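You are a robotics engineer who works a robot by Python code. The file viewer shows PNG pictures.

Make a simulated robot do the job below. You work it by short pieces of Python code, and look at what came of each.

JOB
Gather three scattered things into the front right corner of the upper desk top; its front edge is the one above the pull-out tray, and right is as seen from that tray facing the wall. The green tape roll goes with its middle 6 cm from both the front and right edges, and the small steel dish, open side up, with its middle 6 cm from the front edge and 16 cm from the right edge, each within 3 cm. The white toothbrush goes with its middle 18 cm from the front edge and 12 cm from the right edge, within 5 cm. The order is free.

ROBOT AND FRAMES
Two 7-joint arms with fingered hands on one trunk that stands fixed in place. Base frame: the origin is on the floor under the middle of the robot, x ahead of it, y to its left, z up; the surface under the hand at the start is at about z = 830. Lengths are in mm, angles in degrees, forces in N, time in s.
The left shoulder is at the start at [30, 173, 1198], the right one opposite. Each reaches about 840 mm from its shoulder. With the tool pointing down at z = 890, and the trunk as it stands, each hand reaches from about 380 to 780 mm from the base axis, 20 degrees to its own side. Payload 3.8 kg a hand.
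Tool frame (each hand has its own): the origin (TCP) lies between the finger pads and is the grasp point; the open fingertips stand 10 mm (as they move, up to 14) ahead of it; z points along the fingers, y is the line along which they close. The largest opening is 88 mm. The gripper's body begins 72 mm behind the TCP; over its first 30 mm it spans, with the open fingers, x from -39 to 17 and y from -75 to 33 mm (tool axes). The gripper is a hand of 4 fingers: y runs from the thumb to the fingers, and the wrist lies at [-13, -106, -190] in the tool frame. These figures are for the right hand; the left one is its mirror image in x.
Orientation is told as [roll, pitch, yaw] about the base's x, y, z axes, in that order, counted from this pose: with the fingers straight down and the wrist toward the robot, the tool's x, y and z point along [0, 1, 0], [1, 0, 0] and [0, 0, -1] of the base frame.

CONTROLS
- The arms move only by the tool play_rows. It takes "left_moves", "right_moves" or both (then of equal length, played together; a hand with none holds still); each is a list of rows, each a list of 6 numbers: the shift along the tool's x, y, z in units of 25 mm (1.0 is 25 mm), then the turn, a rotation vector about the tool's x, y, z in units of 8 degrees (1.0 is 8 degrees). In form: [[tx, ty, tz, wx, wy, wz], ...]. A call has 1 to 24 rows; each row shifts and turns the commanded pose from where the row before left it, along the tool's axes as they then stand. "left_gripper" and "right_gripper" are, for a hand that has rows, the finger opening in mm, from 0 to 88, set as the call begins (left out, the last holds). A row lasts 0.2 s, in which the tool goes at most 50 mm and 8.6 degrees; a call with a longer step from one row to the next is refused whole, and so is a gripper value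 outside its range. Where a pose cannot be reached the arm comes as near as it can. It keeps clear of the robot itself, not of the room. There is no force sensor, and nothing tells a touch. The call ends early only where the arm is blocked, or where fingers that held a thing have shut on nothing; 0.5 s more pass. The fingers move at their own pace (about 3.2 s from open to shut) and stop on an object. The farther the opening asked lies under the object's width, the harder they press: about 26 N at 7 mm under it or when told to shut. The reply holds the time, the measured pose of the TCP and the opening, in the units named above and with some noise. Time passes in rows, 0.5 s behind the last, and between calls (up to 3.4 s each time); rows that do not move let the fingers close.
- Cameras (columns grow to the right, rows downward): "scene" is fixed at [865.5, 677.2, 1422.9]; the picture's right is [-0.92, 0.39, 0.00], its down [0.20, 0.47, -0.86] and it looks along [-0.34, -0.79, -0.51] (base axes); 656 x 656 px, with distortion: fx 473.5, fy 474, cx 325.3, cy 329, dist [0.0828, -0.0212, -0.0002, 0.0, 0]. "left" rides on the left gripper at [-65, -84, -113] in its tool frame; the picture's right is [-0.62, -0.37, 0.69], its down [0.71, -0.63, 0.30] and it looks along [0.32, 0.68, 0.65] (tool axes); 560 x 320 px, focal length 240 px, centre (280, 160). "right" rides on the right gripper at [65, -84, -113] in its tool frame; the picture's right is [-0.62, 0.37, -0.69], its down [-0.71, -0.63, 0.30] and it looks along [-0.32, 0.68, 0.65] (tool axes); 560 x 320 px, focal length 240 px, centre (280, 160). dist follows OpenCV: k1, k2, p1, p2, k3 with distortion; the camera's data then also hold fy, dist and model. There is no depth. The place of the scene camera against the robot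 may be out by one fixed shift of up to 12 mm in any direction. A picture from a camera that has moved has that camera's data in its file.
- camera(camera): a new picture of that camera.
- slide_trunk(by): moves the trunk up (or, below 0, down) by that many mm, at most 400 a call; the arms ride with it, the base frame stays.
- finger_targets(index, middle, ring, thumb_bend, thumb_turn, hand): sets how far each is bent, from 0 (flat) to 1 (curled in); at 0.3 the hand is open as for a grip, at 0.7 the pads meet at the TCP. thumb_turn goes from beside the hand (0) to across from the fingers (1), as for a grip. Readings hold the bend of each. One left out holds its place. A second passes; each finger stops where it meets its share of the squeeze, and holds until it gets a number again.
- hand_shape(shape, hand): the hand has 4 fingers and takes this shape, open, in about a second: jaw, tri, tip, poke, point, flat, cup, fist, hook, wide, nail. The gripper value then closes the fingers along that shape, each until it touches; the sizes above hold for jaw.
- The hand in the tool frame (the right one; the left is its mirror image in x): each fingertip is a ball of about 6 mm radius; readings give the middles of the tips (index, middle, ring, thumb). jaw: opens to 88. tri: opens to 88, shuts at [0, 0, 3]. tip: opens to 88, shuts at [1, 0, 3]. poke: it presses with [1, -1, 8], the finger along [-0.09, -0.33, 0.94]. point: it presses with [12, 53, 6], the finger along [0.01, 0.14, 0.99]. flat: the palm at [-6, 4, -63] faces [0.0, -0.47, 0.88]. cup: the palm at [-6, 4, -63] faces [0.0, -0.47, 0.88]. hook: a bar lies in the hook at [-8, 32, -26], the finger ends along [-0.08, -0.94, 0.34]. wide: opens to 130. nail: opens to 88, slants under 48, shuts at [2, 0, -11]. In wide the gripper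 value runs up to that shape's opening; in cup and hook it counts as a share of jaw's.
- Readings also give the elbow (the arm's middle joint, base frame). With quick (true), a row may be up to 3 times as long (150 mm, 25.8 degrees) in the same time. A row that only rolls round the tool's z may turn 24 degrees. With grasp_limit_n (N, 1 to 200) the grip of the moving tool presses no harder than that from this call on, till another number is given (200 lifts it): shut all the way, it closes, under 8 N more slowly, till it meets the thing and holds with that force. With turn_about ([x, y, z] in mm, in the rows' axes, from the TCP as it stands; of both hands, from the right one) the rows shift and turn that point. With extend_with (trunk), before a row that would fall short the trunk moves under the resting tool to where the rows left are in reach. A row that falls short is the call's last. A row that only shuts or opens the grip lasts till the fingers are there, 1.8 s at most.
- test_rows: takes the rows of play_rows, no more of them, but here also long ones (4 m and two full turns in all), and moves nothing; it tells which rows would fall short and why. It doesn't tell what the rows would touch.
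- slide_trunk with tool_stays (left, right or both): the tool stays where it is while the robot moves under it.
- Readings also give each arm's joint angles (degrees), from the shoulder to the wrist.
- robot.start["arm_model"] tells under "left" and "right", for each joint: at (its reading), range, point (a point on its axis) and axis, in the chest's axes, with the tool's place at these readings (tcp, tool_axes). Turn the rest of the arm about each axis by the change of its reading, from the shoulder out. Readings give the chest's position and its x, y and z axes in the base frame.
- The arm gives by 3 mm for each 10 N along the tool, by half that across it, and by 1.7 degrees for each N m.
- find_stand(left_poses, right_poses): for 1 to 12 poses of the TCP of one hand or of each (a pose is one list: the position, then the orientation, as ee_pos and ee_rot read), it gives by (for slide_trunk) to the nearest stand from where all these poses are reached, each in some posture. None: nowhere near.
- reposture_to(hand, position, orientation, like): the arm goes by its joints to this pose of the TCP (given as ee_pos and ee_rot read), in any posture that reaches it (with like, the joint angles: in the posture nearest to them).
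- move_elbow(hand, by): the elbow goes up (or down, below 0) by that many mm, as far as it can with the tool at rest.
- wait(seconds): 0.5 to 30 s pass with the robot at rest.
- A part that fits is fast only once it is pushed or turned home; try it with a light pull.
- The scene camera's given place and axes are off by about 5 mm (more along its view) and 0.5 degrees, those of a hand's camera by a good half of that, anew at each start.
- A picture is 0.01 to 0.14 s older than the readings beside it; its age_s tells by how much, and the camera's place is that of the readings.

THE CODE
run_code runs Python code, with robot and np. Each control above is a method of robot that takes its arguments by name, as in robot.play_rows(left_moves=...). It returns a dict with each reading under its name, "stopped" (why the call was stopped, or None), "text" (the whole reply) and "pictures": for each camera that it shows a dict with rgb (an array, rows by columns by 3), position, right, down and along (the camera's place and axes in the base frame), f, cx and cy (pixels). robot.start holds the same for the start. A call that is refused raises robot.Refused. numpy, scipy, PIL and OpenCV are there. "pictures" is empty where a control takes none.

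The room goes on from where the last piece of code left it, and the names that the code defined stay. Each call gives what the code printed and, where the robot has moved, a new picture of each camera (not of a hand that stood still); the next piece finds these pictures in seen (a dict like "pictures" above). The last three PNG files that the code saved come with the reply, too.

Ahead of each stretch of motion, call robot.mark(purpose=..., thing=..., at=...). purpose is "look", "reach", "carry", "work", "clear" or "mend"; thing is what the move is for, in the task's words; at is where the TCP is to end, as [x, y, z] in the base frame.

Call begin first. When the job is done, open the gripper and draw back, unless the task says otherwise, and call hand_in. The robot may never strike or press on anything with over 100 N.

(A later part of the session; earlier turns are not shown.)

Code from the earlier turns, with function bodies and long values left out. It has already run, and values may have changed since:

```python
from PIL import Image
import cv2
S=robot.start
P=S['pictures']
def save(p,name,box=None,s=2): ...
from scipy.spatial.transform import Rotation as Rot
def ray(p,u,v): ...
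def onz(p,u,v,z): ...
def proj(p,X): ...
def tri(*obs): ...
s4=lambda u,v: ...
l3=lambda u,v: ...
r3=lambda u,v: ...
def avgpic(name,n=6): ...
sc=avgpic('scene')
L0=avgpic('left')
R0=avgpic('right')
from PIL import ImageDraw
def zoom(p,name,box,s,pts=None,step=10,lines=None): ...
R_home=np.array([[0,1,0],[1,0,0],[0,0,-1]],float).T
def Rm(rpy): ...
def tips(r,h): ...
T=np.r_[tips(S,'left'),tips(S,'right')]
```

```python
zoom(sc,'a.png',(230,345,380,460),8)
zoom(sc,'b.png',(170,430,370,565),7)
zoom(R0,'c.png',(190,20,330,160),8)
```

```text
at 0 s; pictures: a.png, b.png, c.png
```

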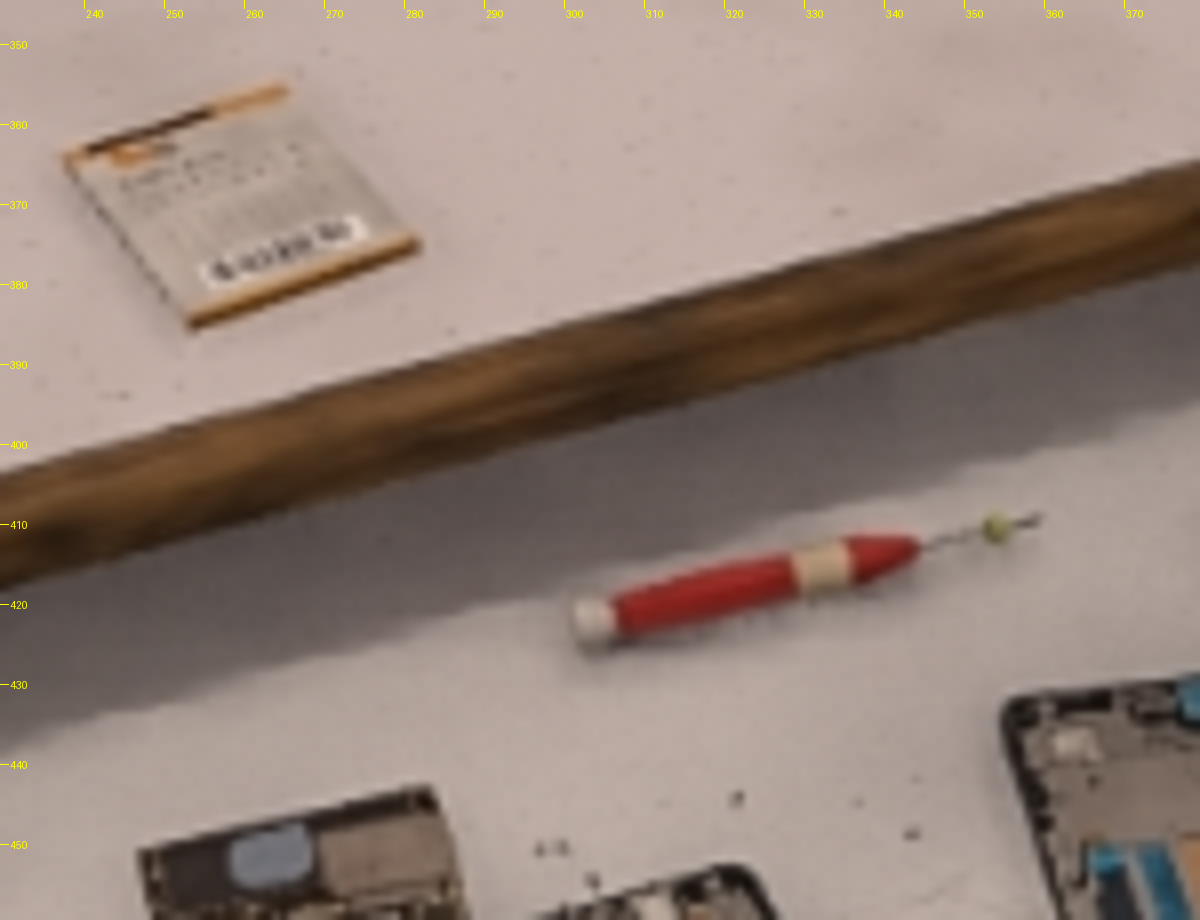

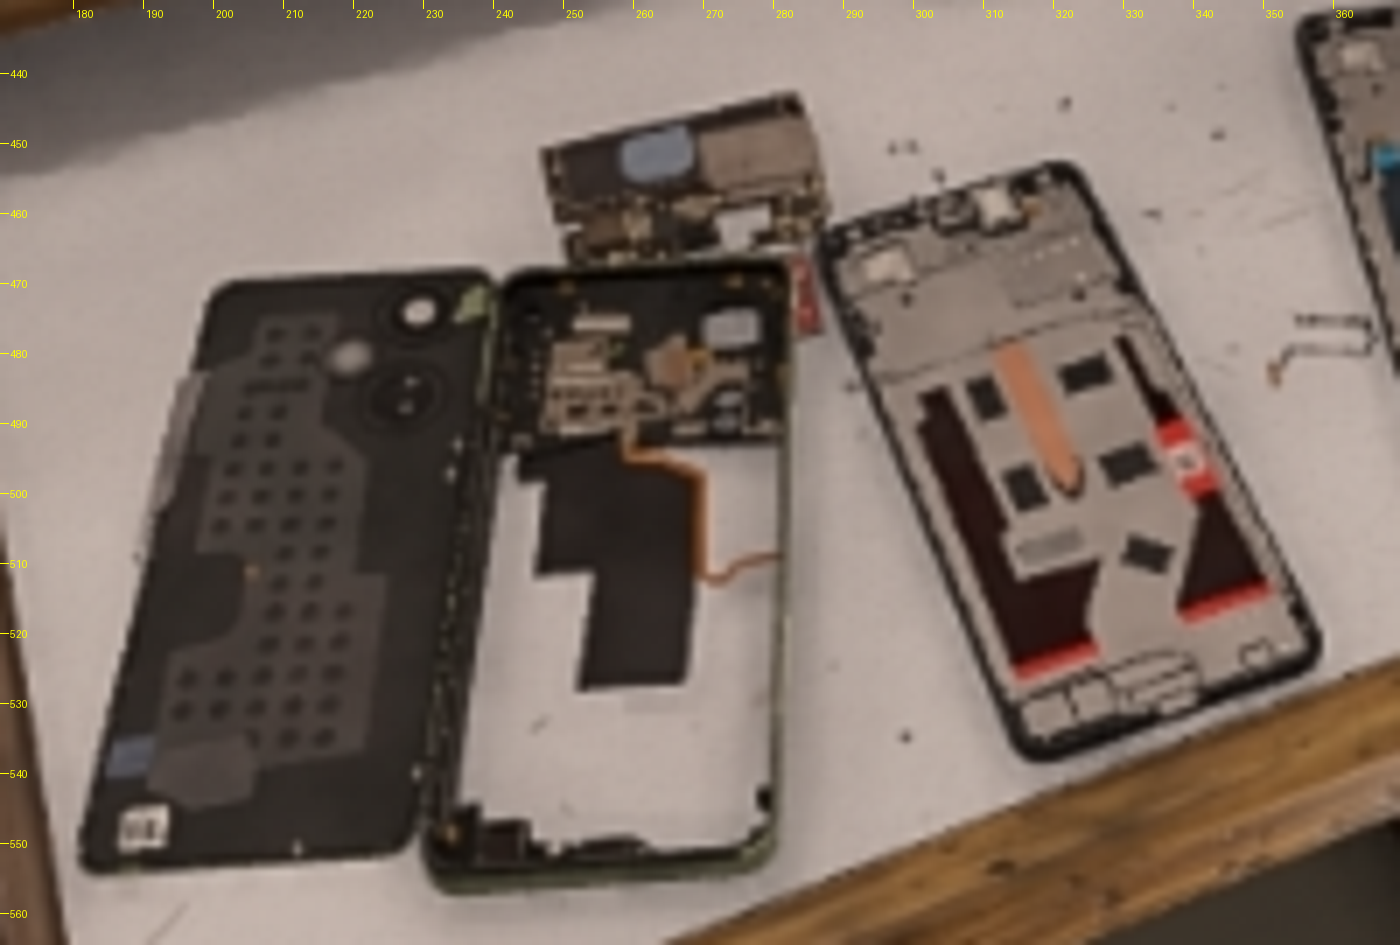

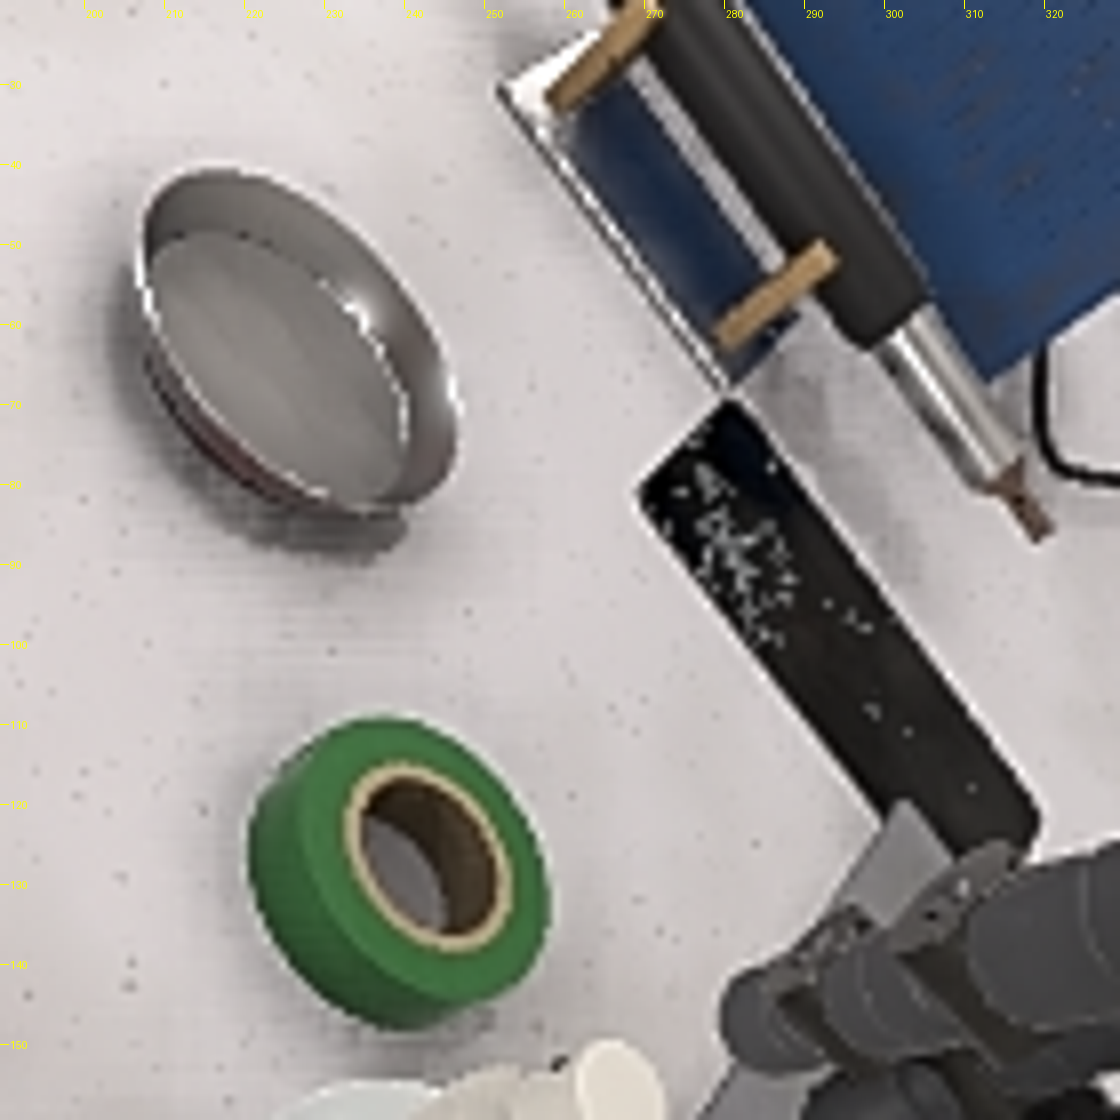

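```python
from scipy.optimize import least_squares
def z2(box,s): return lambda x,y:(box[0]+x/s-.5,box[1]+y/s-.5)
def corr(p,e):
    q=dict(p); A=np.c_[p['right'],p['down'],p['along']]
    U,_,Vt=np.linalg.svd(A); A=U@Vt
    q['position']=np.array(p['position'])+A@e[:3]
    B=A@Rot.from_rotvec(np.radians(e[3:6])).as_matrix()
    q['right'],q['down'],q['along']=B.T
    return q
views={'sc':('scene',sc),'L0':('left',L0),'R0':('right',R0)}
sa=z2((230,345),8); sb=z2((170,430),7); sd=z2((370,340),8); se=z2((220,240),10); sf=z2((295,180),8)
la=z2((225,120),6); lc=z2((340,20),5); rb=z2((180,100),6); rc=z2((190,20),8)
# name: (plane, [(view,(u,v))])
F={
'bat1':('bat',[('sc',sa(189,322)),('L0',lc(178,326))]),
'bat2':('bat',[('sc',sa(420,239)),('L0',lc(337,395))]),
'bat3':('bat',[('sc',sa(284,83)),('L0',lc(537,143))]),
'bat4':('bat',[('sc',sa(61,156)),('L0',lc(346,99))]),
'bead':(None,[('sc',sa(996,527)),('L0',lc(485,944))]),
'cap':(None,[('sc',sa(593,621)),('L0',lc(243,686))]),
'sp1':('tray',[('sc',sa(737,798)),('L0',lc(139,846))]),
'sp2':('tray',[('sc',sa(911,834)),('L0',lc(144,966))]),
'sp3':('tray',[('sc',sb(906,737)),('L0',la(386,500))]),
'sp4':('tray',[('sc',sd(446,1075)),('L0',lc(98,1451))]),
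'sp5':('tray',[('sc',sd(370,859)),('L0',lc(295,1417))]),
'sp6':('tray',[('sc',sd(346,915)),('L0',lc(225,1389))]),
'bluesq':(None,[('sc',sd(79,741)),('L0',lc(325,1156))]),
'pcb':(None,[('sc',sb(657,154)),('L0',la(717,142))]),
'hole':(None,[('sc',sb(419,312)),('L0',la(571,89))]),
'sq':(None,[('sc',sb(1147,554)),('L0',la(490,608))]),
'tape':(None,[('sc',se(511,594)),('R0',rc(429,856))]),
'dish':(None,[('sc',se(318,822)),('R0',rc(300,341))]),
'bottle':(None,[('sc',se(910,80)),('R0',rb(525,342))]),
'cloth':('desk',[('sc',se(439,517)),('R0',rb(539,414))]),
'spud':(None,[('sc',se(590,430)),('R0',rb(539,627))]),
}
nomR=np.array([[5,49,2],[-9,50,3],[-23,50,0],[0,-50,1.]]); nomL=nomR*[-1,1,1]
def camtips(p,h):
    # tool pose from the picture's camera pose
    r=S; return np.array(r[h+'_ee_pos'])+(nomL if h=='left' else nomR)@Rm(r[h+'_ee_rot']).T
TL=camtips(L0,'left');TR=camtips(R0,'right')
K=[('sc',TL[3],sf(897,843),.8),('sc',TL[2],sf(533,967),.8),('sc',TR[3],sf(470,362),.8),('sc',TR[0],sf(192,410),.8),
   ('L0',TL[0],la(277,186),1.5),('L0',TL[1],la(222,267),1.5),('L0',TL[2],la(139,328),1.5),('L0',TL[3],la(665,968),2.5),
   ('R0',TR[0],rb(640,285),1.5),('R0',TR[1],rb(701,363),1.5),('R0',TR[2],rb(783,426),1.5),('R0',TR[3],rb(260,1040),2.5)]
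def solve(F,K,views,verbose=True):
    names=list(F); planes=sorted({F[n][0] for n in names if F[n][0]})
    X0=[tri(*[(views[v][1],*uv) for v,uv in F[n][1]])[0] for n in names]
    z0=[np.mean([X0[i][2] for i,n in enumerate(names) if F[n][0]==pl]) for pl in planes]
    cams=['scene','left','right']
    sig={'scene':np.array([6,6,8,.35,.35,.35]),'left':np.array([2,2,2.5,.2,.2,.2]),'right':np.array([2,2,2.5,.2,.2,.2])}
    def res(x):
        E={c:x[6*i:6*i+6] for i,c in enumerate(cams)}
        V={v:corr(p,E[c]) for v,(c,p) in views.items()}
        Z=dict(zip(planes,x[18:18+len(planes)])); X=x[18+len(planes):].reshape(-1,3)
        r=[E[c]/sig[c] for c in cams]
        for n,Xi in zip(names,X):
            for v,uv in F[n][1]: r.append((proj(V[v],Xi)[0]-uv)/.5)
            if F[n][0]: r.append([(Xi[2]-Z[F[n][0]])/.4])
        for v,Xi,uv,s in K: r.append((proj(V[v],Xi)[0]-uv)/s)
        r.append([(Z['bat']-Z['desk']-4.5)/1.5])
        return np.concatenate(r)
    o=least_squares(res,np.r_[np.zeros(18),z0,np.ravel(X0)],loss='soft_l1',f_scale=2)
    x=o.x; E={c:x[6*i:6*i+6] for i,c in enumerate(cams)}
    Z=dict(zip(planes,x[18:18+len(planes)])); X=dict(zip(names,x[18+len(planes):].reshape(-1,3)))
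    sd_=np.sqrt(np.diag(np.linalg.inv(o.jac.T@o.jac)))
    if verbose: print('cost',o.cost,len(o.fun),{c:np.round(e,2).tolist() for c,e in E.items()},Z,sd_[18:18+len(planes)])
    return E,Z,X
E,Z,X=solve(F,K,views)
for n in X: print(n,X[n])
scc,L0c,R0c=corr(sc,E['scene']),corr(L0,E['left']),corr(R0,E['right'])
zd=Z['desk']
print('white corner',onz(scc,*sd(345,128),zd),'outer',onz(scc,*sd(397,150),zd))
print('front white edge',onz(scc,*sa(0,474),zd),onz(scc,*sa(1200,158),zd),onz(L0c,*lc(0,328),zd),onz(L0c,*lc(1100,1180),zd))
print('front outer L',onz(L0c,*lc(0,385),zd-3),onz(L0c,*lc(1045,1268),zd-3))
print('right white edge',onz(R0c,0,142,zd),onz(R0c,*rb(365,1318),zd),'outer',onz(R0c,*rb(0,1115),zd),onz(scc,*se(1200,440),zd),onz(scc,*sd(232,0),zd))
```

```text
cost 9.43831881201407 138 {'scene': [2.04, 4.73, 3.13, -0.09, -0.42, 0.2], 'left': [0.61, 0.82, 0.52, -0.19, -0.04, 0.02], 'right': [1.27, 2.87, 0.02, -0.13, -0.01, 0.1]} {'bat': np.float64(835.8559481908698), 'desk': np.float64(832.4644296552792), 'tray': np.float64(761.8462595724566)} [2.  2.  2.4]
bat1 [704.5 -75.5 835.8]
bat2 [640.6 -83.8 835.8]
bat3 [ 652.3 -165.5  835.9]
bat4 [ 716.7 -157.9  835.9]
bead [518.3   4.8 768.1]
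cap [627.6  -2.1 770.2]
sp1 [614.5  62.3 762. ]
sp2 [580.9  88.6 761.9]
sp3 [720.  223.4 761.7]
sp4 [473.4 198.9 761.8]
sp5 [453.  137.  761.8]
sp6 [468.  150.4 761.9]
bluesq [500.1  80.4 766.9]
pcb [721.9  37.  764.3]
hole [791.7  63.4 762.8]
sq [652.7 203.7 764.3]
tape [ 568.7 -390.2  850. ]
dish [ 645.1 -298.6  847.3]
bottle [ 449.1 -404.6  967.5]
cloth [ 565.  -476.   832.5]
spud [ 510.  -508.   835.2]
white corner [355.6 -40.4 832.5] outer [348.5 -25.8 832.5]
front white edge [760.4 -40.  832.5] [437.7 -40.  832.5] [774.  -41.5 832.5] [410.2 -41.8 832.5]
front outer L [756.4 -25.7 829.5] [403.9 -24.6 829.5]
right white edge [ 356.  -247.9  832.5] [ 355.7 -550.3  832.5] outer [ 347.3 -456.4  832.5] [ 351.  -435.9  832.5] [ 350.2 -109.4  832.5]
at 0 s; pictures: none, as the robot has not moved
```

```python
def circ(c,r,z,n=60):
    t=np.linspace(0,2*np.pi,n); return np.c_[c[0]+r*np.cos(t),c[1]+r*np.sin(t),np.full(n,z)]
Ls=[circ(X['tape'],31,850.5),circ(X['tape'],31,832),circ(X['dish'],40.5,847.3),circ(X['dish'],34,833)]
zoom(R0c,'a.png',(190,20,290,160),8,lines=Ls)
zoom(scc,'b.png',(220,280,300,350),12,lines=Ls)
def plane(p,a,b):
    o,d1=ray(p,*a);_,d2=ray(p,*b);n=np.cross(d1,d2);return o,n/np.linalg.norm(n)
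o2,n2=plane(L0c,lc(651,1180),lc(606,1490))
for nm,uv in [('end',sd(120,515)),('a',sd(240,567)),('b',sd(340,610)),('c',sd(450,652)),('d',sd(520,685)),('neck',sd(620,725)),('headbase',sd(705,768)),('tip',sd(850,818))]:
    o,d=ray(scc,*uv); t=(o2-o)@n2/(d@n2); print(nm,o+t*d)
zt=Z['tray']
print('tray edge',onz(scc,*sd(110,298),zt),onz(scc,*sd(890,1133),zt),onz(L0c,*lc(1045,1270),zt),onz(L0c,*lc(665,1498),zt))
def onx(p,u,v,x):
    o,d=ray(p,u,v); return o+d*(x-o[0])/d[0]
xe=onz(L0c,*lc(665,1498),zt)[0]
print('rail top inner',onx(scc,*sd(935,1120),xe),onx(scc,*sd(785,962),xe),onx(L0c,*lc(880,1498),xe),onx(L0c,*lc(1100,1385),xe))
print('phone corners',onz(L0c,*lc(402,1230),zt+6),onz(scc,*sd(170,710),zt+6),onz(scc,*sd(378,1240),zt+4))
zoom(L0c,'c.png',(420,230,560,320),9)
```

```text
end [453.3  16.4 772.7]
a [433.2  43.4 769.8]
b [416.9  65.3 767.5]
c [399.4  88.5 766.6]
d [388.6 103.2 764.3]
neck [373.4 123.5 763. ]
headbase [360.8 140.8 759.5]
tip [339.9 168.2 760. ]
tray edge [402.2 -79.6 761.8] [394.2 249.1 761.8] [402.3 -25.5 761.8] [400.5  69.8 761.8]
rail top inner [400.5 265.5 785.8] [400.5 217.1 784.3] [ 400.5    0.7 1020.2] [ 400.5  -17.1 1022.7]
phone corners [474.   76.4 767.8] [474.9  80.5 767.8] [513.4 233.8 765.8]
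at 0 s; pictures: a.png, b.png, c.png
```

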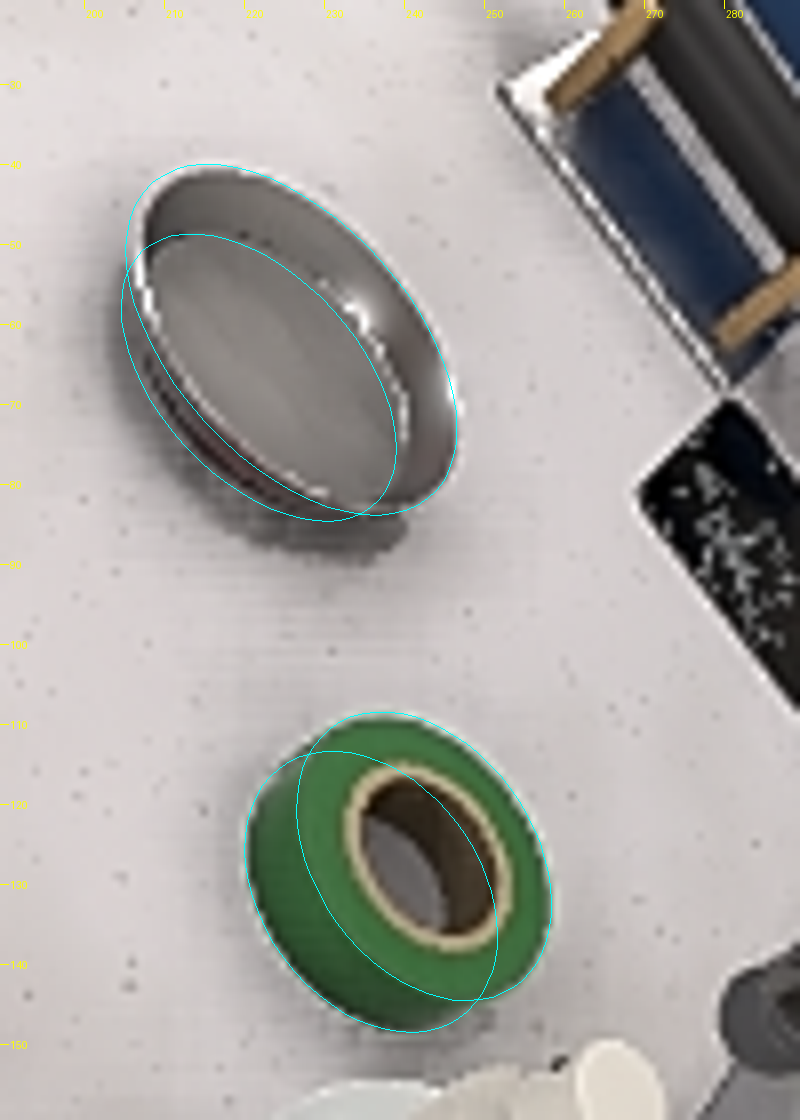

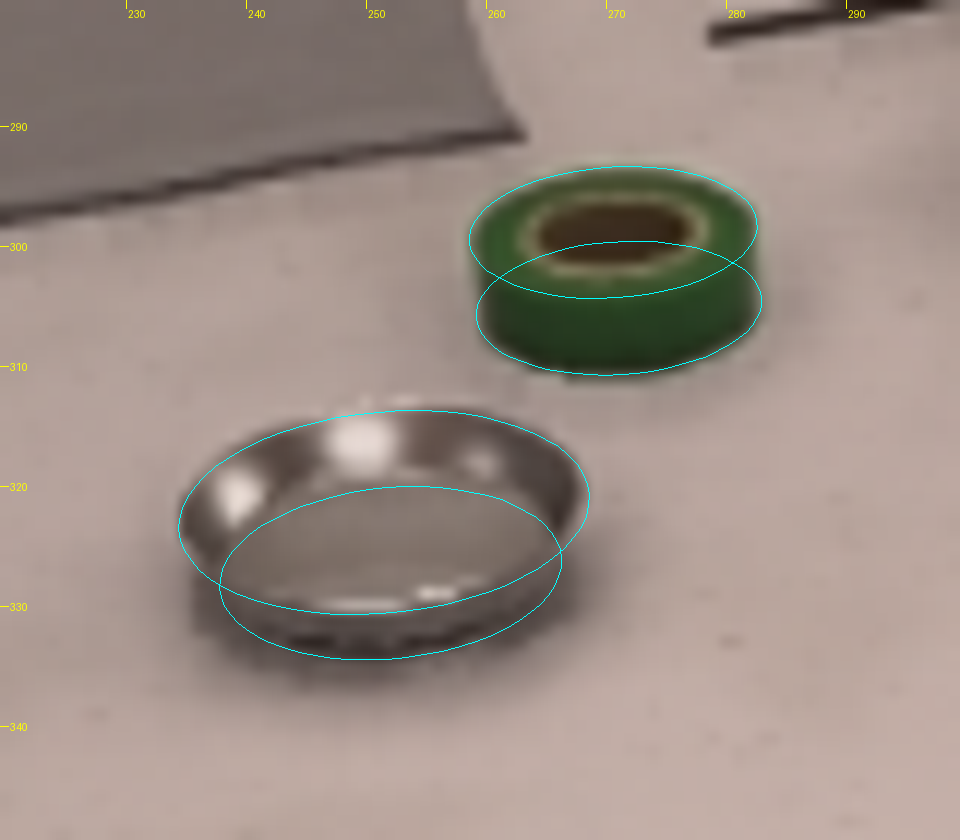

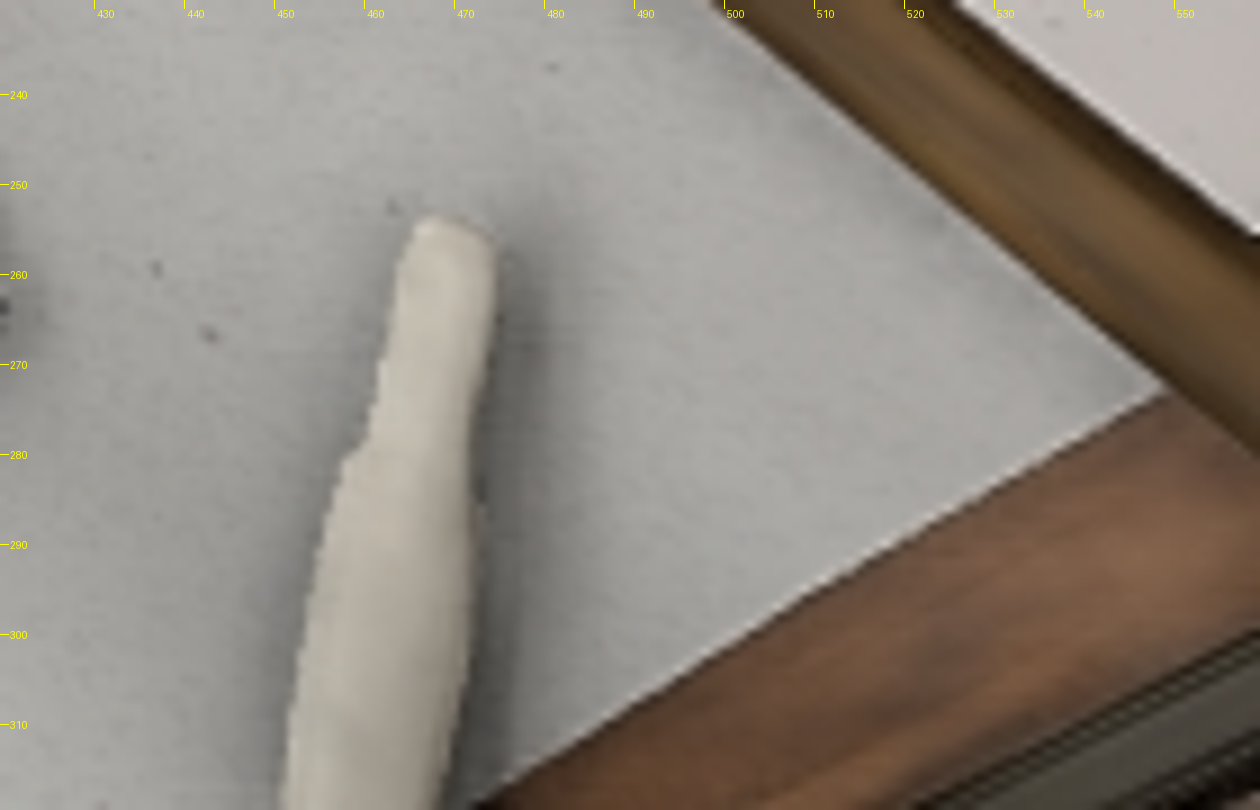

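```python
from scipy.interpolate import BSpline
cmd={'left':(np.array([494.3,46.5,1058.3]),np.zeros(3)),'right':(np.array([379.8,-400.5,1013.0]),np.zeros(3))}
def curve(ctrl):
    C=np.array(ctrl,float); n=len(C); k=min(3,n-1) if n!=4 else 2
    k=min(2,n-1)
    t=np.r_[np.zeros(k),np.linspace(0,1,n-k+1),np.ones(k)]
    return BSpline(t,C,k)(np.linspace(0,1,600))
def plan(h,ctrl,v=34,w=7.0,n=None,start=None,ramp=(2.5,3.5)):
    p0,r0=start if start is not None else cmd[h]
    Q=curve([np.r_[p0,r0]]+[np.array(c,float) for c in ctrl])
    d=np.diff(Q,axis=0); ds=np.maximum(np.linalg.norm(d[:,:3],axis=1)/v,np.linalg.norm(d[:,3:],axis=1)/w)+1e-9
    s=np.r_[0,np.cumsum(ds)]
    def prof(n):
        i=np.arange(n)+.5; return np.minimum(1,np.minimum(i/ramp[0],(n-i)/ramp[1]))
    if n is None:
        n=2
        while prof(n).sum()<s[-1]: n+=1
    u=np.cumsum(prof(n)); u=u/u[-1]*s[-1]
    W=np.c_[tuple(np.interp(u,s,Q[:,j]) for j in range(6))]
    rows=[];p,R=np.array(p0,float),Rm(r0)
    for q in W:
        R2=Rm(q[3:]); rows.append(np.r_[R.T@(q[:3]-p)/25,Rot.from_matrix(R.T@R2).as_rotvec(degrees=True)/8].tolist()); p,R=q[:3],R2
    return rows,W
def seg(a,b,r,n=6): return [np.r_[np.array(a)+(np.array(b)-a)*t,r] for t in np.linspace(0,1,n)]
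HM=np.array(seg([0,-50,0],[0,-48,-40],10)+seg([0,-48,-45],[-3,-45,-90],18)+seg([5,50,0],[10,25,-75],10)+seg([-23,50,0],[-30,25,-75],10)+seg([-10,15,-85],[-13,-55,-125],30)+seg([-13,-72,-145],[-13,-106,-190],50)+seg([65,-84,-113],[40,-84,-140],24,3))
def hand_pts(h,q):
    M=HM[:,:3]*([-1,1,1] if h=='left' else 1); return q[:3]+M@Rm(q[3:]).T,HM[:,3]
def cyl_d(Pt,c,r,ztop):
    dr=np.maximum(np.hypot(Pt[:,0]-c[0],Pt[:,1]-c[1])-r,0); dz=np.maximum(Pt[:,2]-ztop,0); return np.hypot(dr,dz)
def bottle_clear(h,W):
    o=[]
    for q in W:
        Pt,r=hand_pts(h,q); o.append(min((cyl_d(Pt,(449,-404.5),20,932)-r).min(),(cyl_d(Pt,(449,-404.5),11,969)-r).min()))
    return np.round(o)
def show(r,h):
    print('t',r['time'],'stopped',r['stopped']); 
    for k in('ee_pos','ee_rot','finger_gap','bend','fingertips','joint angles','elbow'): print(' ',k,r[h+'_'+k])
    print('  cmd',cmd[h],'chest',r['chest position'])
def go(h,ctrl,grip=None,limit=None,**kw):
    rows,W=plan(h,ctrl,**kw); a={h+'_moves':rows}
    if grip is not None: a[h+'_gripper']=grip
    if limit is not None: a['grasp_limit_n']=limit
    r=robot.play_rows(**a); cmd[h]=(W[-1,:3].copy(),W[-1,3:].copy()); print(len(rows),'rows'); show(r,h); return r
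def tcp_for(c,yaw,off,z):
    p=np.r_[c[0],c[1],0]-Rm([0,0,yaw])@np.r_[off,0]; return np.r_[p[:2],z,0,0,yaw]
g=tcp_for(X['tape'],-55,(-4,0),895)
ctrl=[[470,-370,1020,0,0,-30],[g[0],g[1]+5,1005,0,0,-55],g]
rows,W=plan('right',ctrl); print(W,bottle_clear('right',W), bottle_clear('right',[tcp_for(X['tape'],-55,(-4,0),844)]))
print(robot.test_rows(right_moves=rows)['text'])
def longrows(h,Ws,start=None):
    p,r=start if start is not None else cmd[h]; R=Rm(r); rows=[]
    for q in np.array(Ws,float):
        R2=Rm(q[3:]); rows.append(np.r_[R.T@(q[:3]-p)/25,Rot.from_matrix(R.T@R2).as_rotvec(degrees=True)/8].tolist()); p,R=q[:3],R2
    return rows
print(robot.test_rows(right_moves=longrows('right',[[570,-388,1000,0,0,-55],[570,-388,844,0,0,-55],[570,-388,900,0,0,-55],[408,-86,900,0,0,-10],[408,-86,844,0,0,-10],[408,-86,900,0,0,-10],[645,-298,900,0,0,0],[645,-298,843,0,0,0],[645,-298,900,0,0,0],[508,-86,900,0,0,35],[508,-86,843,0,0,35],[400,-300,1050,0,0,0]]))['text'])
for yw in (55,-70):
  print(robot.test_rows(left_moves=longrows('left',[[415,65,850,0,0,37],[415,65,774,0,0,37],[415,65,900,0,0,37],[470,-210,900,0,0,yw],[470,-210,844,0,0,yw]]))['text'])
```

```text
[[ 383.7 -399.2 1013.3    0.     0.    -1.3]
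 [ 395.4 -395.4 1014.1    0.     0.    -5.2]
 [ 415.3 -389.5 1015.3    0.     0.   -11.6]
 [ 435.7 -384.3 1016.1    0.     0.   -18.1]
 [ 456.6 -379.9 1016.4    0.     0.   -24.5]
 [ 478.4 -376.7 1016.     0.     0.   -31. ]
 [ 501.5 -375.3 1014.7    0.     0.   -37.5]
 [ 526.8 -377.2 1011.3    0.     0.   -43.9]
 [ 550.9 -380.9  994.1    0.     0.   -49.8]
 [ 564.  -383.7  965.9    0.     0.   -53. ]
 [ 569.9 -385.8  935.2    0.     0.   -54.5]
 [ 571.6 -387.1  912.9    0.     0.   -54.9]
 [ 572.  -387.7  899.5    0.     0.   -55. ]
 [ 572.  -387.9  895.     0.     0.   -55. ]] [35. 35. 37. 42. 49. 55. 58. 66. 76. 81. 79. 75. 66. 63.] [40.]
every row is in reach
right fingertips at the last pose, as now bent (base frame): [[604.0, -425.0, 893.0], [593.0, -434.0, 892.0], [582.0, -442.0, 895.0], [543.0, -347.0, 894.0]]
every row is in reach
right fingertips at the last pose, as now bent (base frame): [[449.0, -295.0, 1048.0], [450.0, -309.0, 1047.0], [450.0, -323.0, 1050.0], [350.0, -300.0, 1049.0]]
every row is in reach
left fingertips at the last pose, as now bent (base frame): [[502.0, -173.0, 842.0], [491.0, -164.0, 841.0], [480.0, -156.0, 844.0], [441.0, -251.0, 843.0]]
every row is in reach
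left fingertips at the last pose, as now bent (base frame): [[482.0, -258.0, 842.0], [496.0, -254.0, 841.0], [509.0, -249.0, 844.0], [453.0, -163.0, 843.0]]
at 0 s; pictures: scene
```

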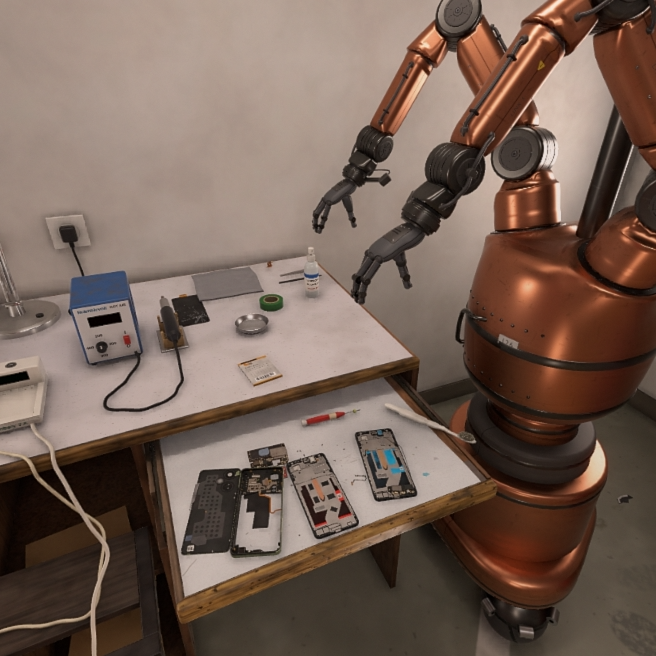

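```python
robot.mark(purpose='reach',thing='green tape roll',at=[572,-388,844])
r=go('right',ctrl,grip=84)
R1=avgpic('right',4); s1=avgpic('scene',4)
R1c=corr(R1,E['right'])
zoom(R1c,'a.png',(100,60,400,320),4,pts=np.r_[tips(r,'right'),[X['cloth'],X['spud'],X['tape']]],lines=Ls,step=20)
zoom(corr(s1,E['scene']),'b.png',(220,200,380,350),7,pts=tips(r,'right'))
```

```text
14 rows
t 3.4 stopped None
  ee_pos [572.1, -389.9, 893.8]
  ee_rot [-0.1, 0.0, -55.2]
  finger_gap 81.6
  bend [0.32, 0.32, 0.32, 0.34, 0.99]
  fingertips [[5.0, 47.5, 2.8], [-8.8, 47.9, 3.3], [-23.2, 47.2, -0.4], [0.0, -48.0, 1.7]]
  joint angles [-13.8, 72.5, -56.4, 85.5, 29.3, 6.9, 26.1]
  elbow [341.9, -158.7, 1286.1]
  cmd (array([ 572. , -387.9,  895. ]), array([  0.,   0., -55.])) chest [0.4, 0.3, 1196.7]
at 3 s; pictures: scene, right, a.png, b.png
```

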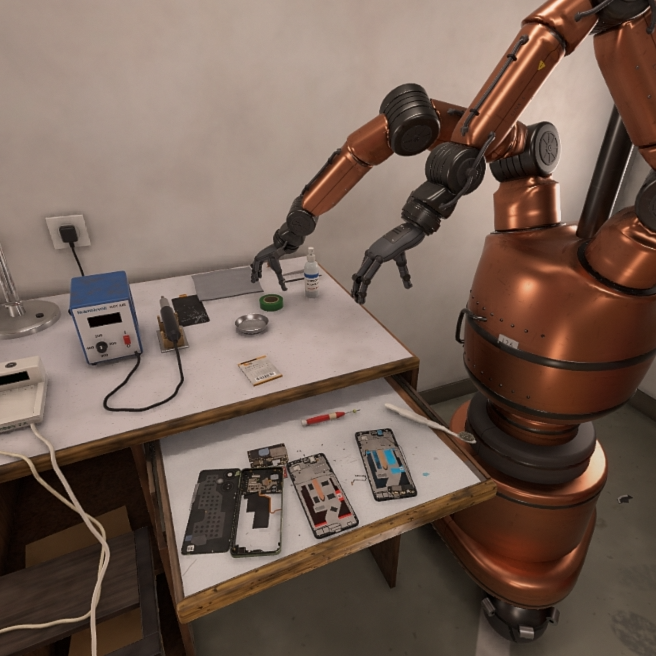

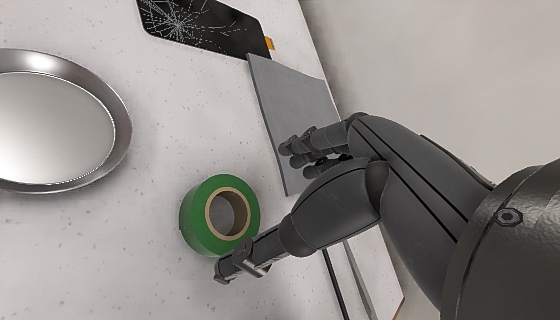

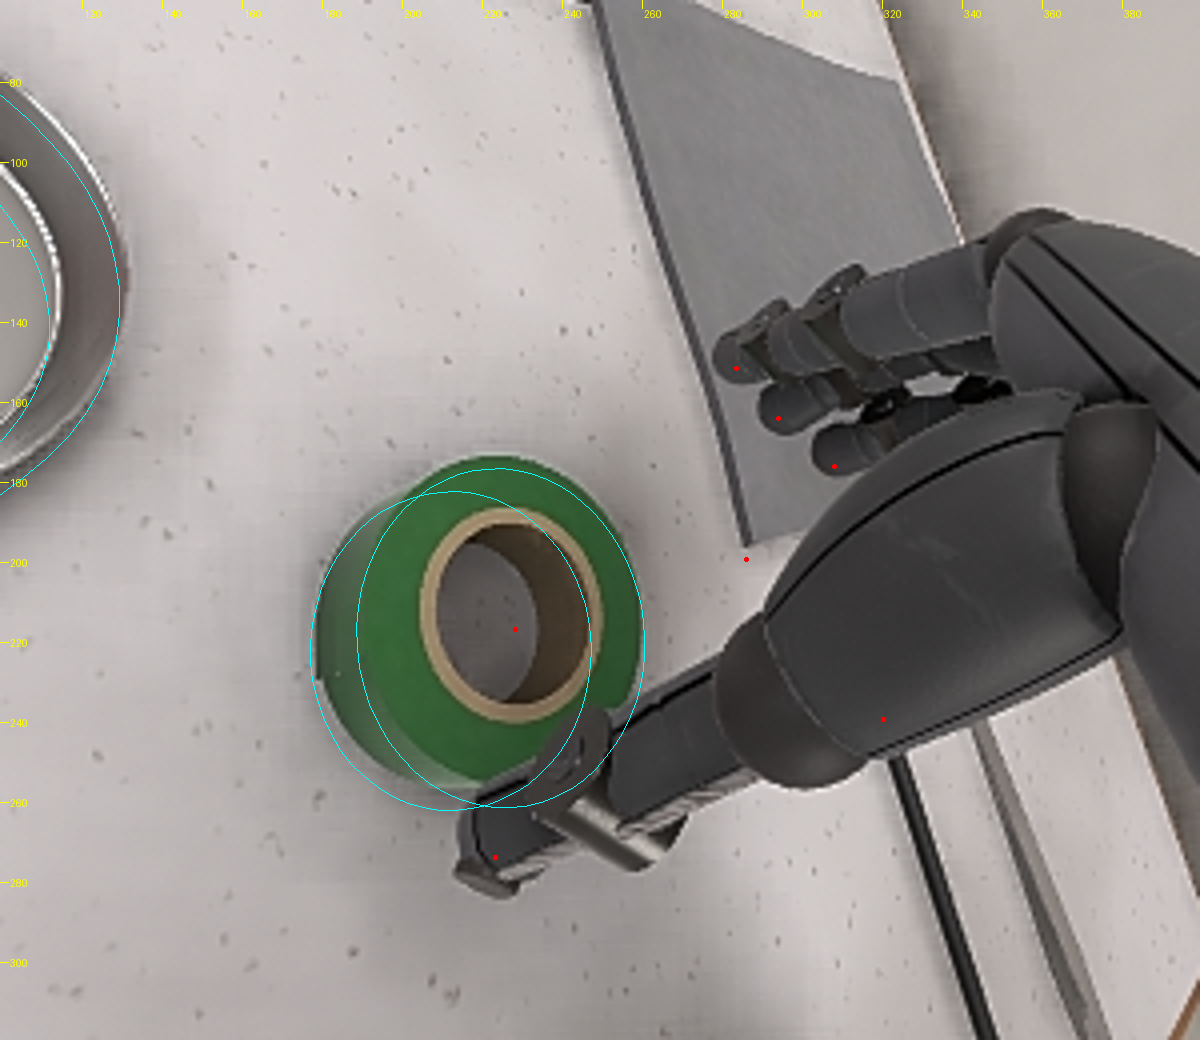

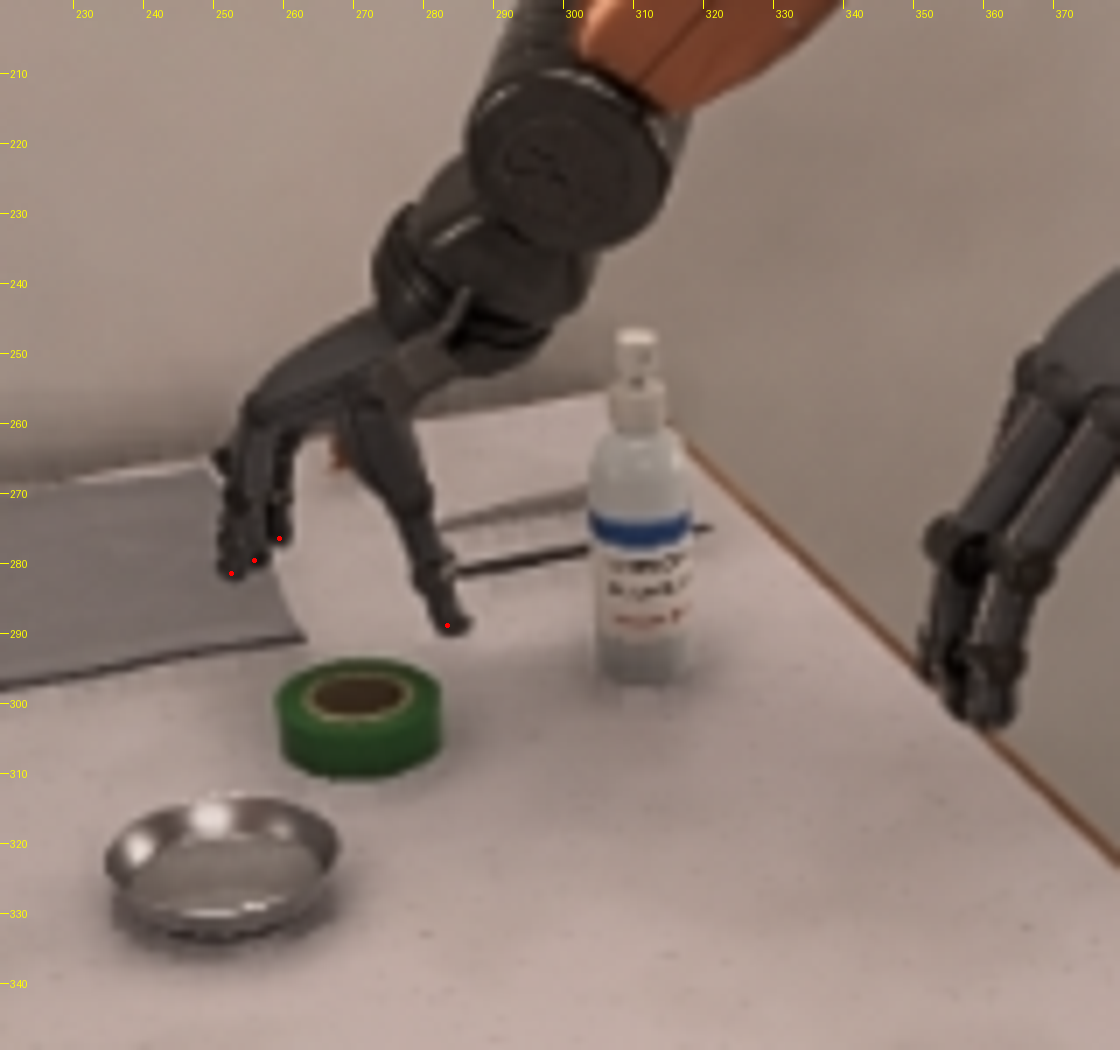

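```python
ra=z2((100,60),4)
views['R1']=('right',R1)
# centre of the core's ring via back-projection
pts=np.array([onz(R1c,*ra(*p),850) for p in [(420,605),(603,622),(507,507),(515,722),(445,535),(445,688),(575,540),(580,690)]])
def fitc(pts):
    A=np.c_[2*pts[:,:2],np.ones(len(pts))]; s=np.linalg.lstsq(A,(pts[:,:2]**2).sum(1),rcond=None)[0]; return s[:2],np.sqrt(s[2]+s[0]**2+s[1]**2)
c,rr=fitc(pts); print(c,rr)
F['tape'][1].append(('R1',tuple(proj(R1c,[*c,850])[0])))
F['cloth'][1].append(('R1',ra(744,547)))
E,Z,X=solve(F,K,views); print(X['tape'],X['cloth'],X['dish'])
R1c=corr(R1,E['right']);R0c=corr(R0,E['right']);scc=corr(sc,E['scene'])
zoom(R1c,'a.png',(0,30,150,210),7)
print(R1['position'],seen['right']['position'],r['pictures'].keys())
```

```text
[ 571.8 -391.7] 20.194470347261856
cost 12.526993790351053 142 {'scene': [2.97, 4.12, -1.75, -0.17, -0.52, 0.25], 'left': [0.57, 0.79, 0.14, -0.16, -0.03, -0.01], 'right': [0.86, 3.19, -0.27, -0.22, 0.21, 0.12]} {'bat': np.float64(834.2487011080226), 'desk': np.float64(830.8264145111488), 'tray': np.float64(759.6985806133175)} [1.5 1.3 1.9]
[ 571.  -392.5  848.7] [ 567.2 -478.8  830.9] [ 647.  -299.9  846.2]
[ 578.6 -285.1 1007.6] [ 578.6 -285.1 1007.6] dict_keys([])
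at 3 s; pictures: a.png
```

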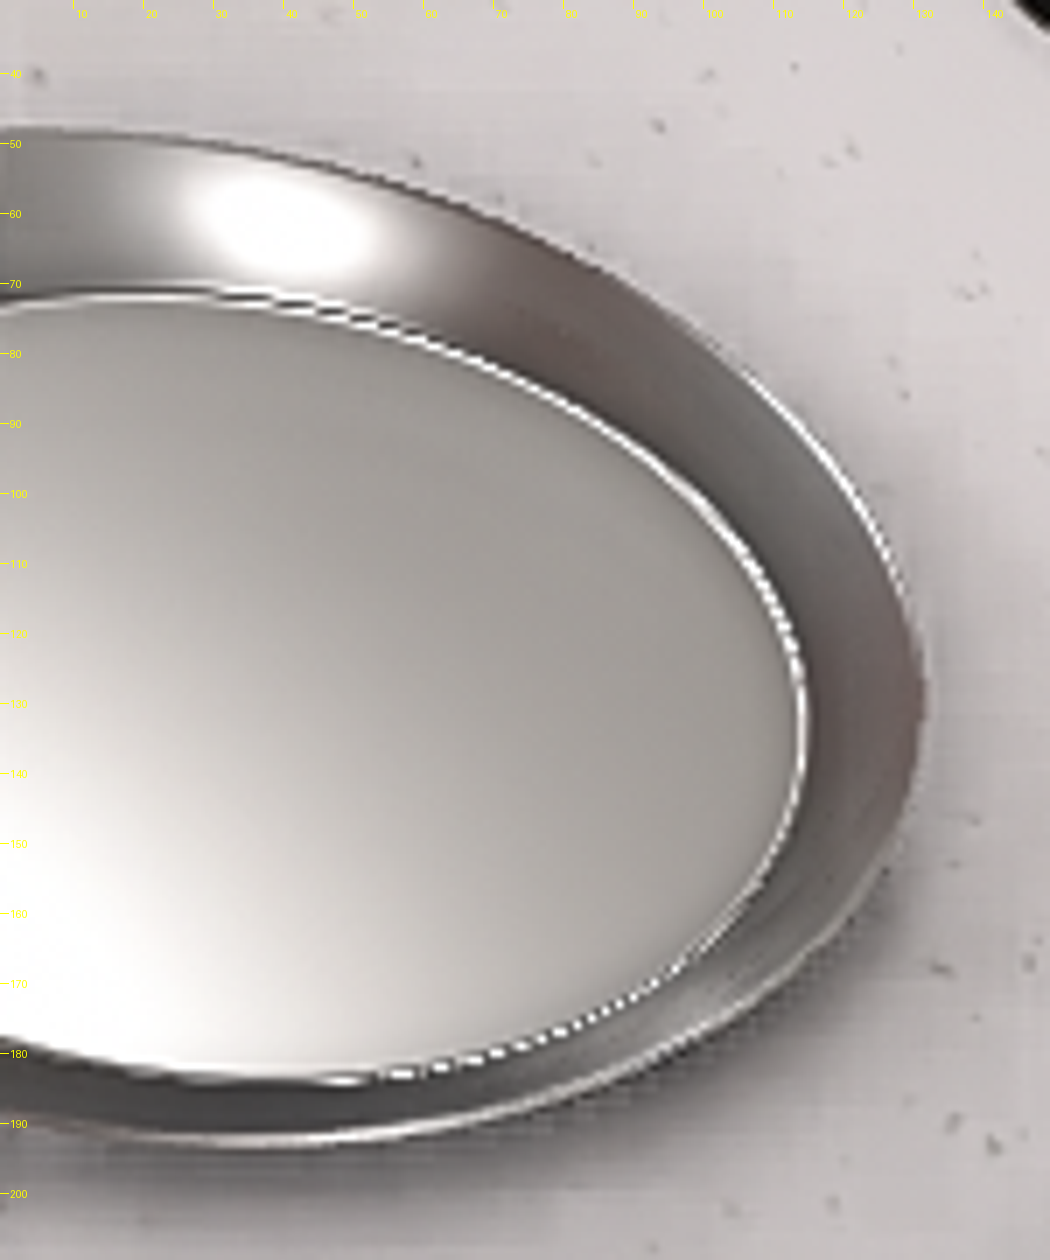

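```python
rd=z2((0,30),7)
rim=[(5,127),(200,139),(400,181),(600,267),(750,374),(870,520),(927,700),(890,850),(800,968),(650,1063),(450,1130),(280,1148),(60,1124)]
for z in (844,846,848): print(z,fitc(np.array([onz(R1c,*rd(*p),z) for p in rim])))
g=tcp_for([571,-391.5],-55,(-4,0),844)
robot.mark(purpose='reach',thing='green tape roll',at=g[:3].round().tolist())
r=go('right',[g],v=18,ramp=(1.5,2.5))
r=robot.play_rows(right_moves=[[0]*6],right_gripper=0,grasp_limit_n=12); show(r,'right'); print(r['text'])
```

```text
844 (array([ 649.5, -301.7]), np.float64(40.62816834399372))
846 (array([ 648.5, -301.5]), np.float64(40.130894416390234))
848 (array([ 647.6, -301.3]), np.float64(39.63362048879514))
5 rows
t 4.9 stopped None
  ee_pos [573.6, -389.5, 845.0]
  ee_rot [-0.1, 0.0, -55.2]
  finger_gap 81.6
  bend [0.32, 0.32, 0.32, 0.34, 0.99]
  fingertips [[5.0, 47.5, 2.8], [-8.8, 47.9, 3.3], [-23.2, 47.2, -0.4], [0.0, -48.0, 1.7]]
  joint angles [-10.0, 79.0, -54.5, 80.7, 30.7, 4.5, 27.9]
  elbow [352.4, -164.3, 1246.3]
  cmd (array([ 574.3, -389.2,  844. ]), array([  0.,   0., -55.])) chest [0.5, 0.2, 1196.6]
t 8.4 stopped None
  ee_pos [573.6, -389.5, 845.1]
  ee_rot [-0.1, 0.0, -55.2]
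  finger_gap 0.1
  bend [0.7, 0.72, 0.71, 0.7, 1.0]
  fingertips [[5.3, 3.3, 3.8], [-9.1, 1.7, 1.5], [-23.1, 3.0, 0.0], [0.2, -3.9, 2.3]]
  joint angles [-10.0, 79.0, -54.5, 80.7, 30.7, 4.5, 27.9]
  elbow [352.4, -164.3, 1246.3]
  cmd (array([ 574.3, -389.2,  844. ]), array([  0.,   0., -55.])) chest [0.5, 0.2, 1196.6]
time: 8.4
left_ee_pos: [493.3, 46.1, 1058.8]
left_ee_rot: [0.0, -0.1, 0.1]
left_finger_gap: 87.6
left_shape: jaw
left_bend: [0.3, 0.3, 0.3, 0.3, 0.97]
left_fingertips: [[-5.4, 48.2, 2.2], [9.6, 50.1, 2.6], [22.7, 50.7, 0.6], [0.0, -50.1, 0.8]]
left_joint angles: [-57.3, 43.7, -48.1, 118.3, 17.7, 0.2, 2.1]
left_elbow: [178.6, 74.3, 1462.7]
right_ee_pos: [573.6, -389.5, 845.1]
right_ee_rot: [-0.1, 0.0, -55.2]
right_finger_gap: 0.1
right_shape: jaw
right_bend: [0.7, 0.72, 0.71, 0.7, 1.0]
right_fingertips: [[5.3, 3.3, 3.8], [-9.1, 1.7, 1.5], [-23.1, 3.0, 0.0], [0.2, -3.9, 2.3]]
right_joint angles: [-10.0, 79.0, -54.5, 80.7, 30.7, 4.5, 27.9]
right_elbow: [352.4, -164.3, 1246.3]
right joints allow a turn about the tool's z of: [60.0, -120.0]
trunk travel left (down, up): [-205.0, 385.0]
chest position: [0.5, 0.2, 1196.6]
chest axes: [[1.0, 0.0, -0.0003], [0.0, 1.0, 0.0001], [0.0003, -0.0001, 1.0]]
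at 8 s; pictures: scene, right
```

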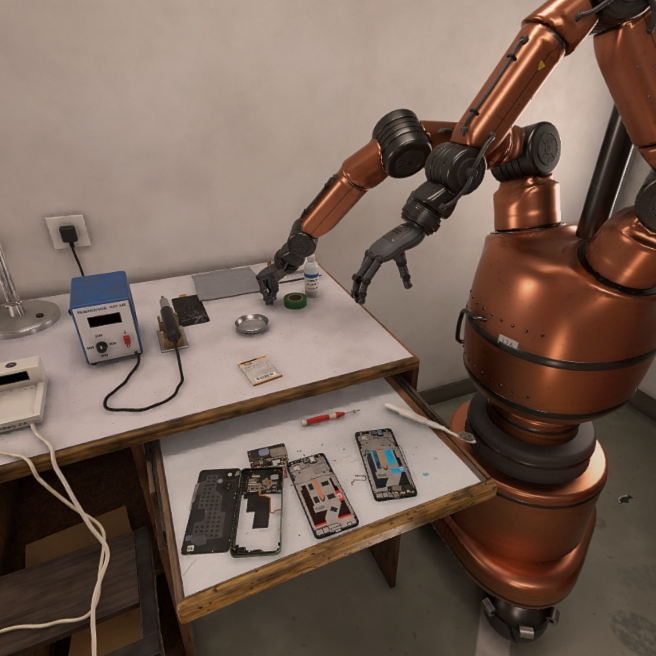

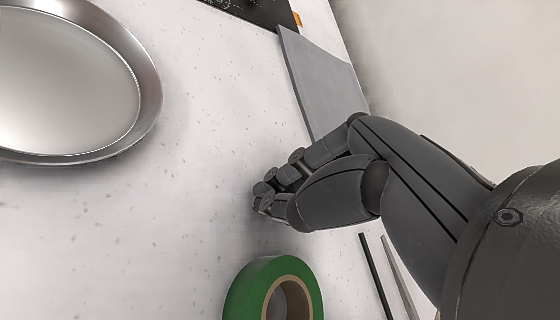

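```python
R2=avgpic('right',4); s2=avgpic('scene',4); r2=r
R2c=corr(R2,E['right']); s2c=corr(s2,E['scene'])
Ls=[circ(X['tape'],30.5,849),circ(X['tape'],30.5,831),circ((648.5,-301.5),40.1,846)]
zoom(R2c,'a.png',(140,110,400,320),5,pts=np.r_[tips(r,'right'),[X['cloth']]],lines=Ls,step=20)
zoom(s2c,'b.png',(220,240,340,350),10,pts=tips(r,'right'),lines=Ls)
zoom(R2c,'c.png',(0,0,380,200),4,lines=Ls,step=20)
```

```text
at 8 s; pictures: a.png, b.png, c.png
```

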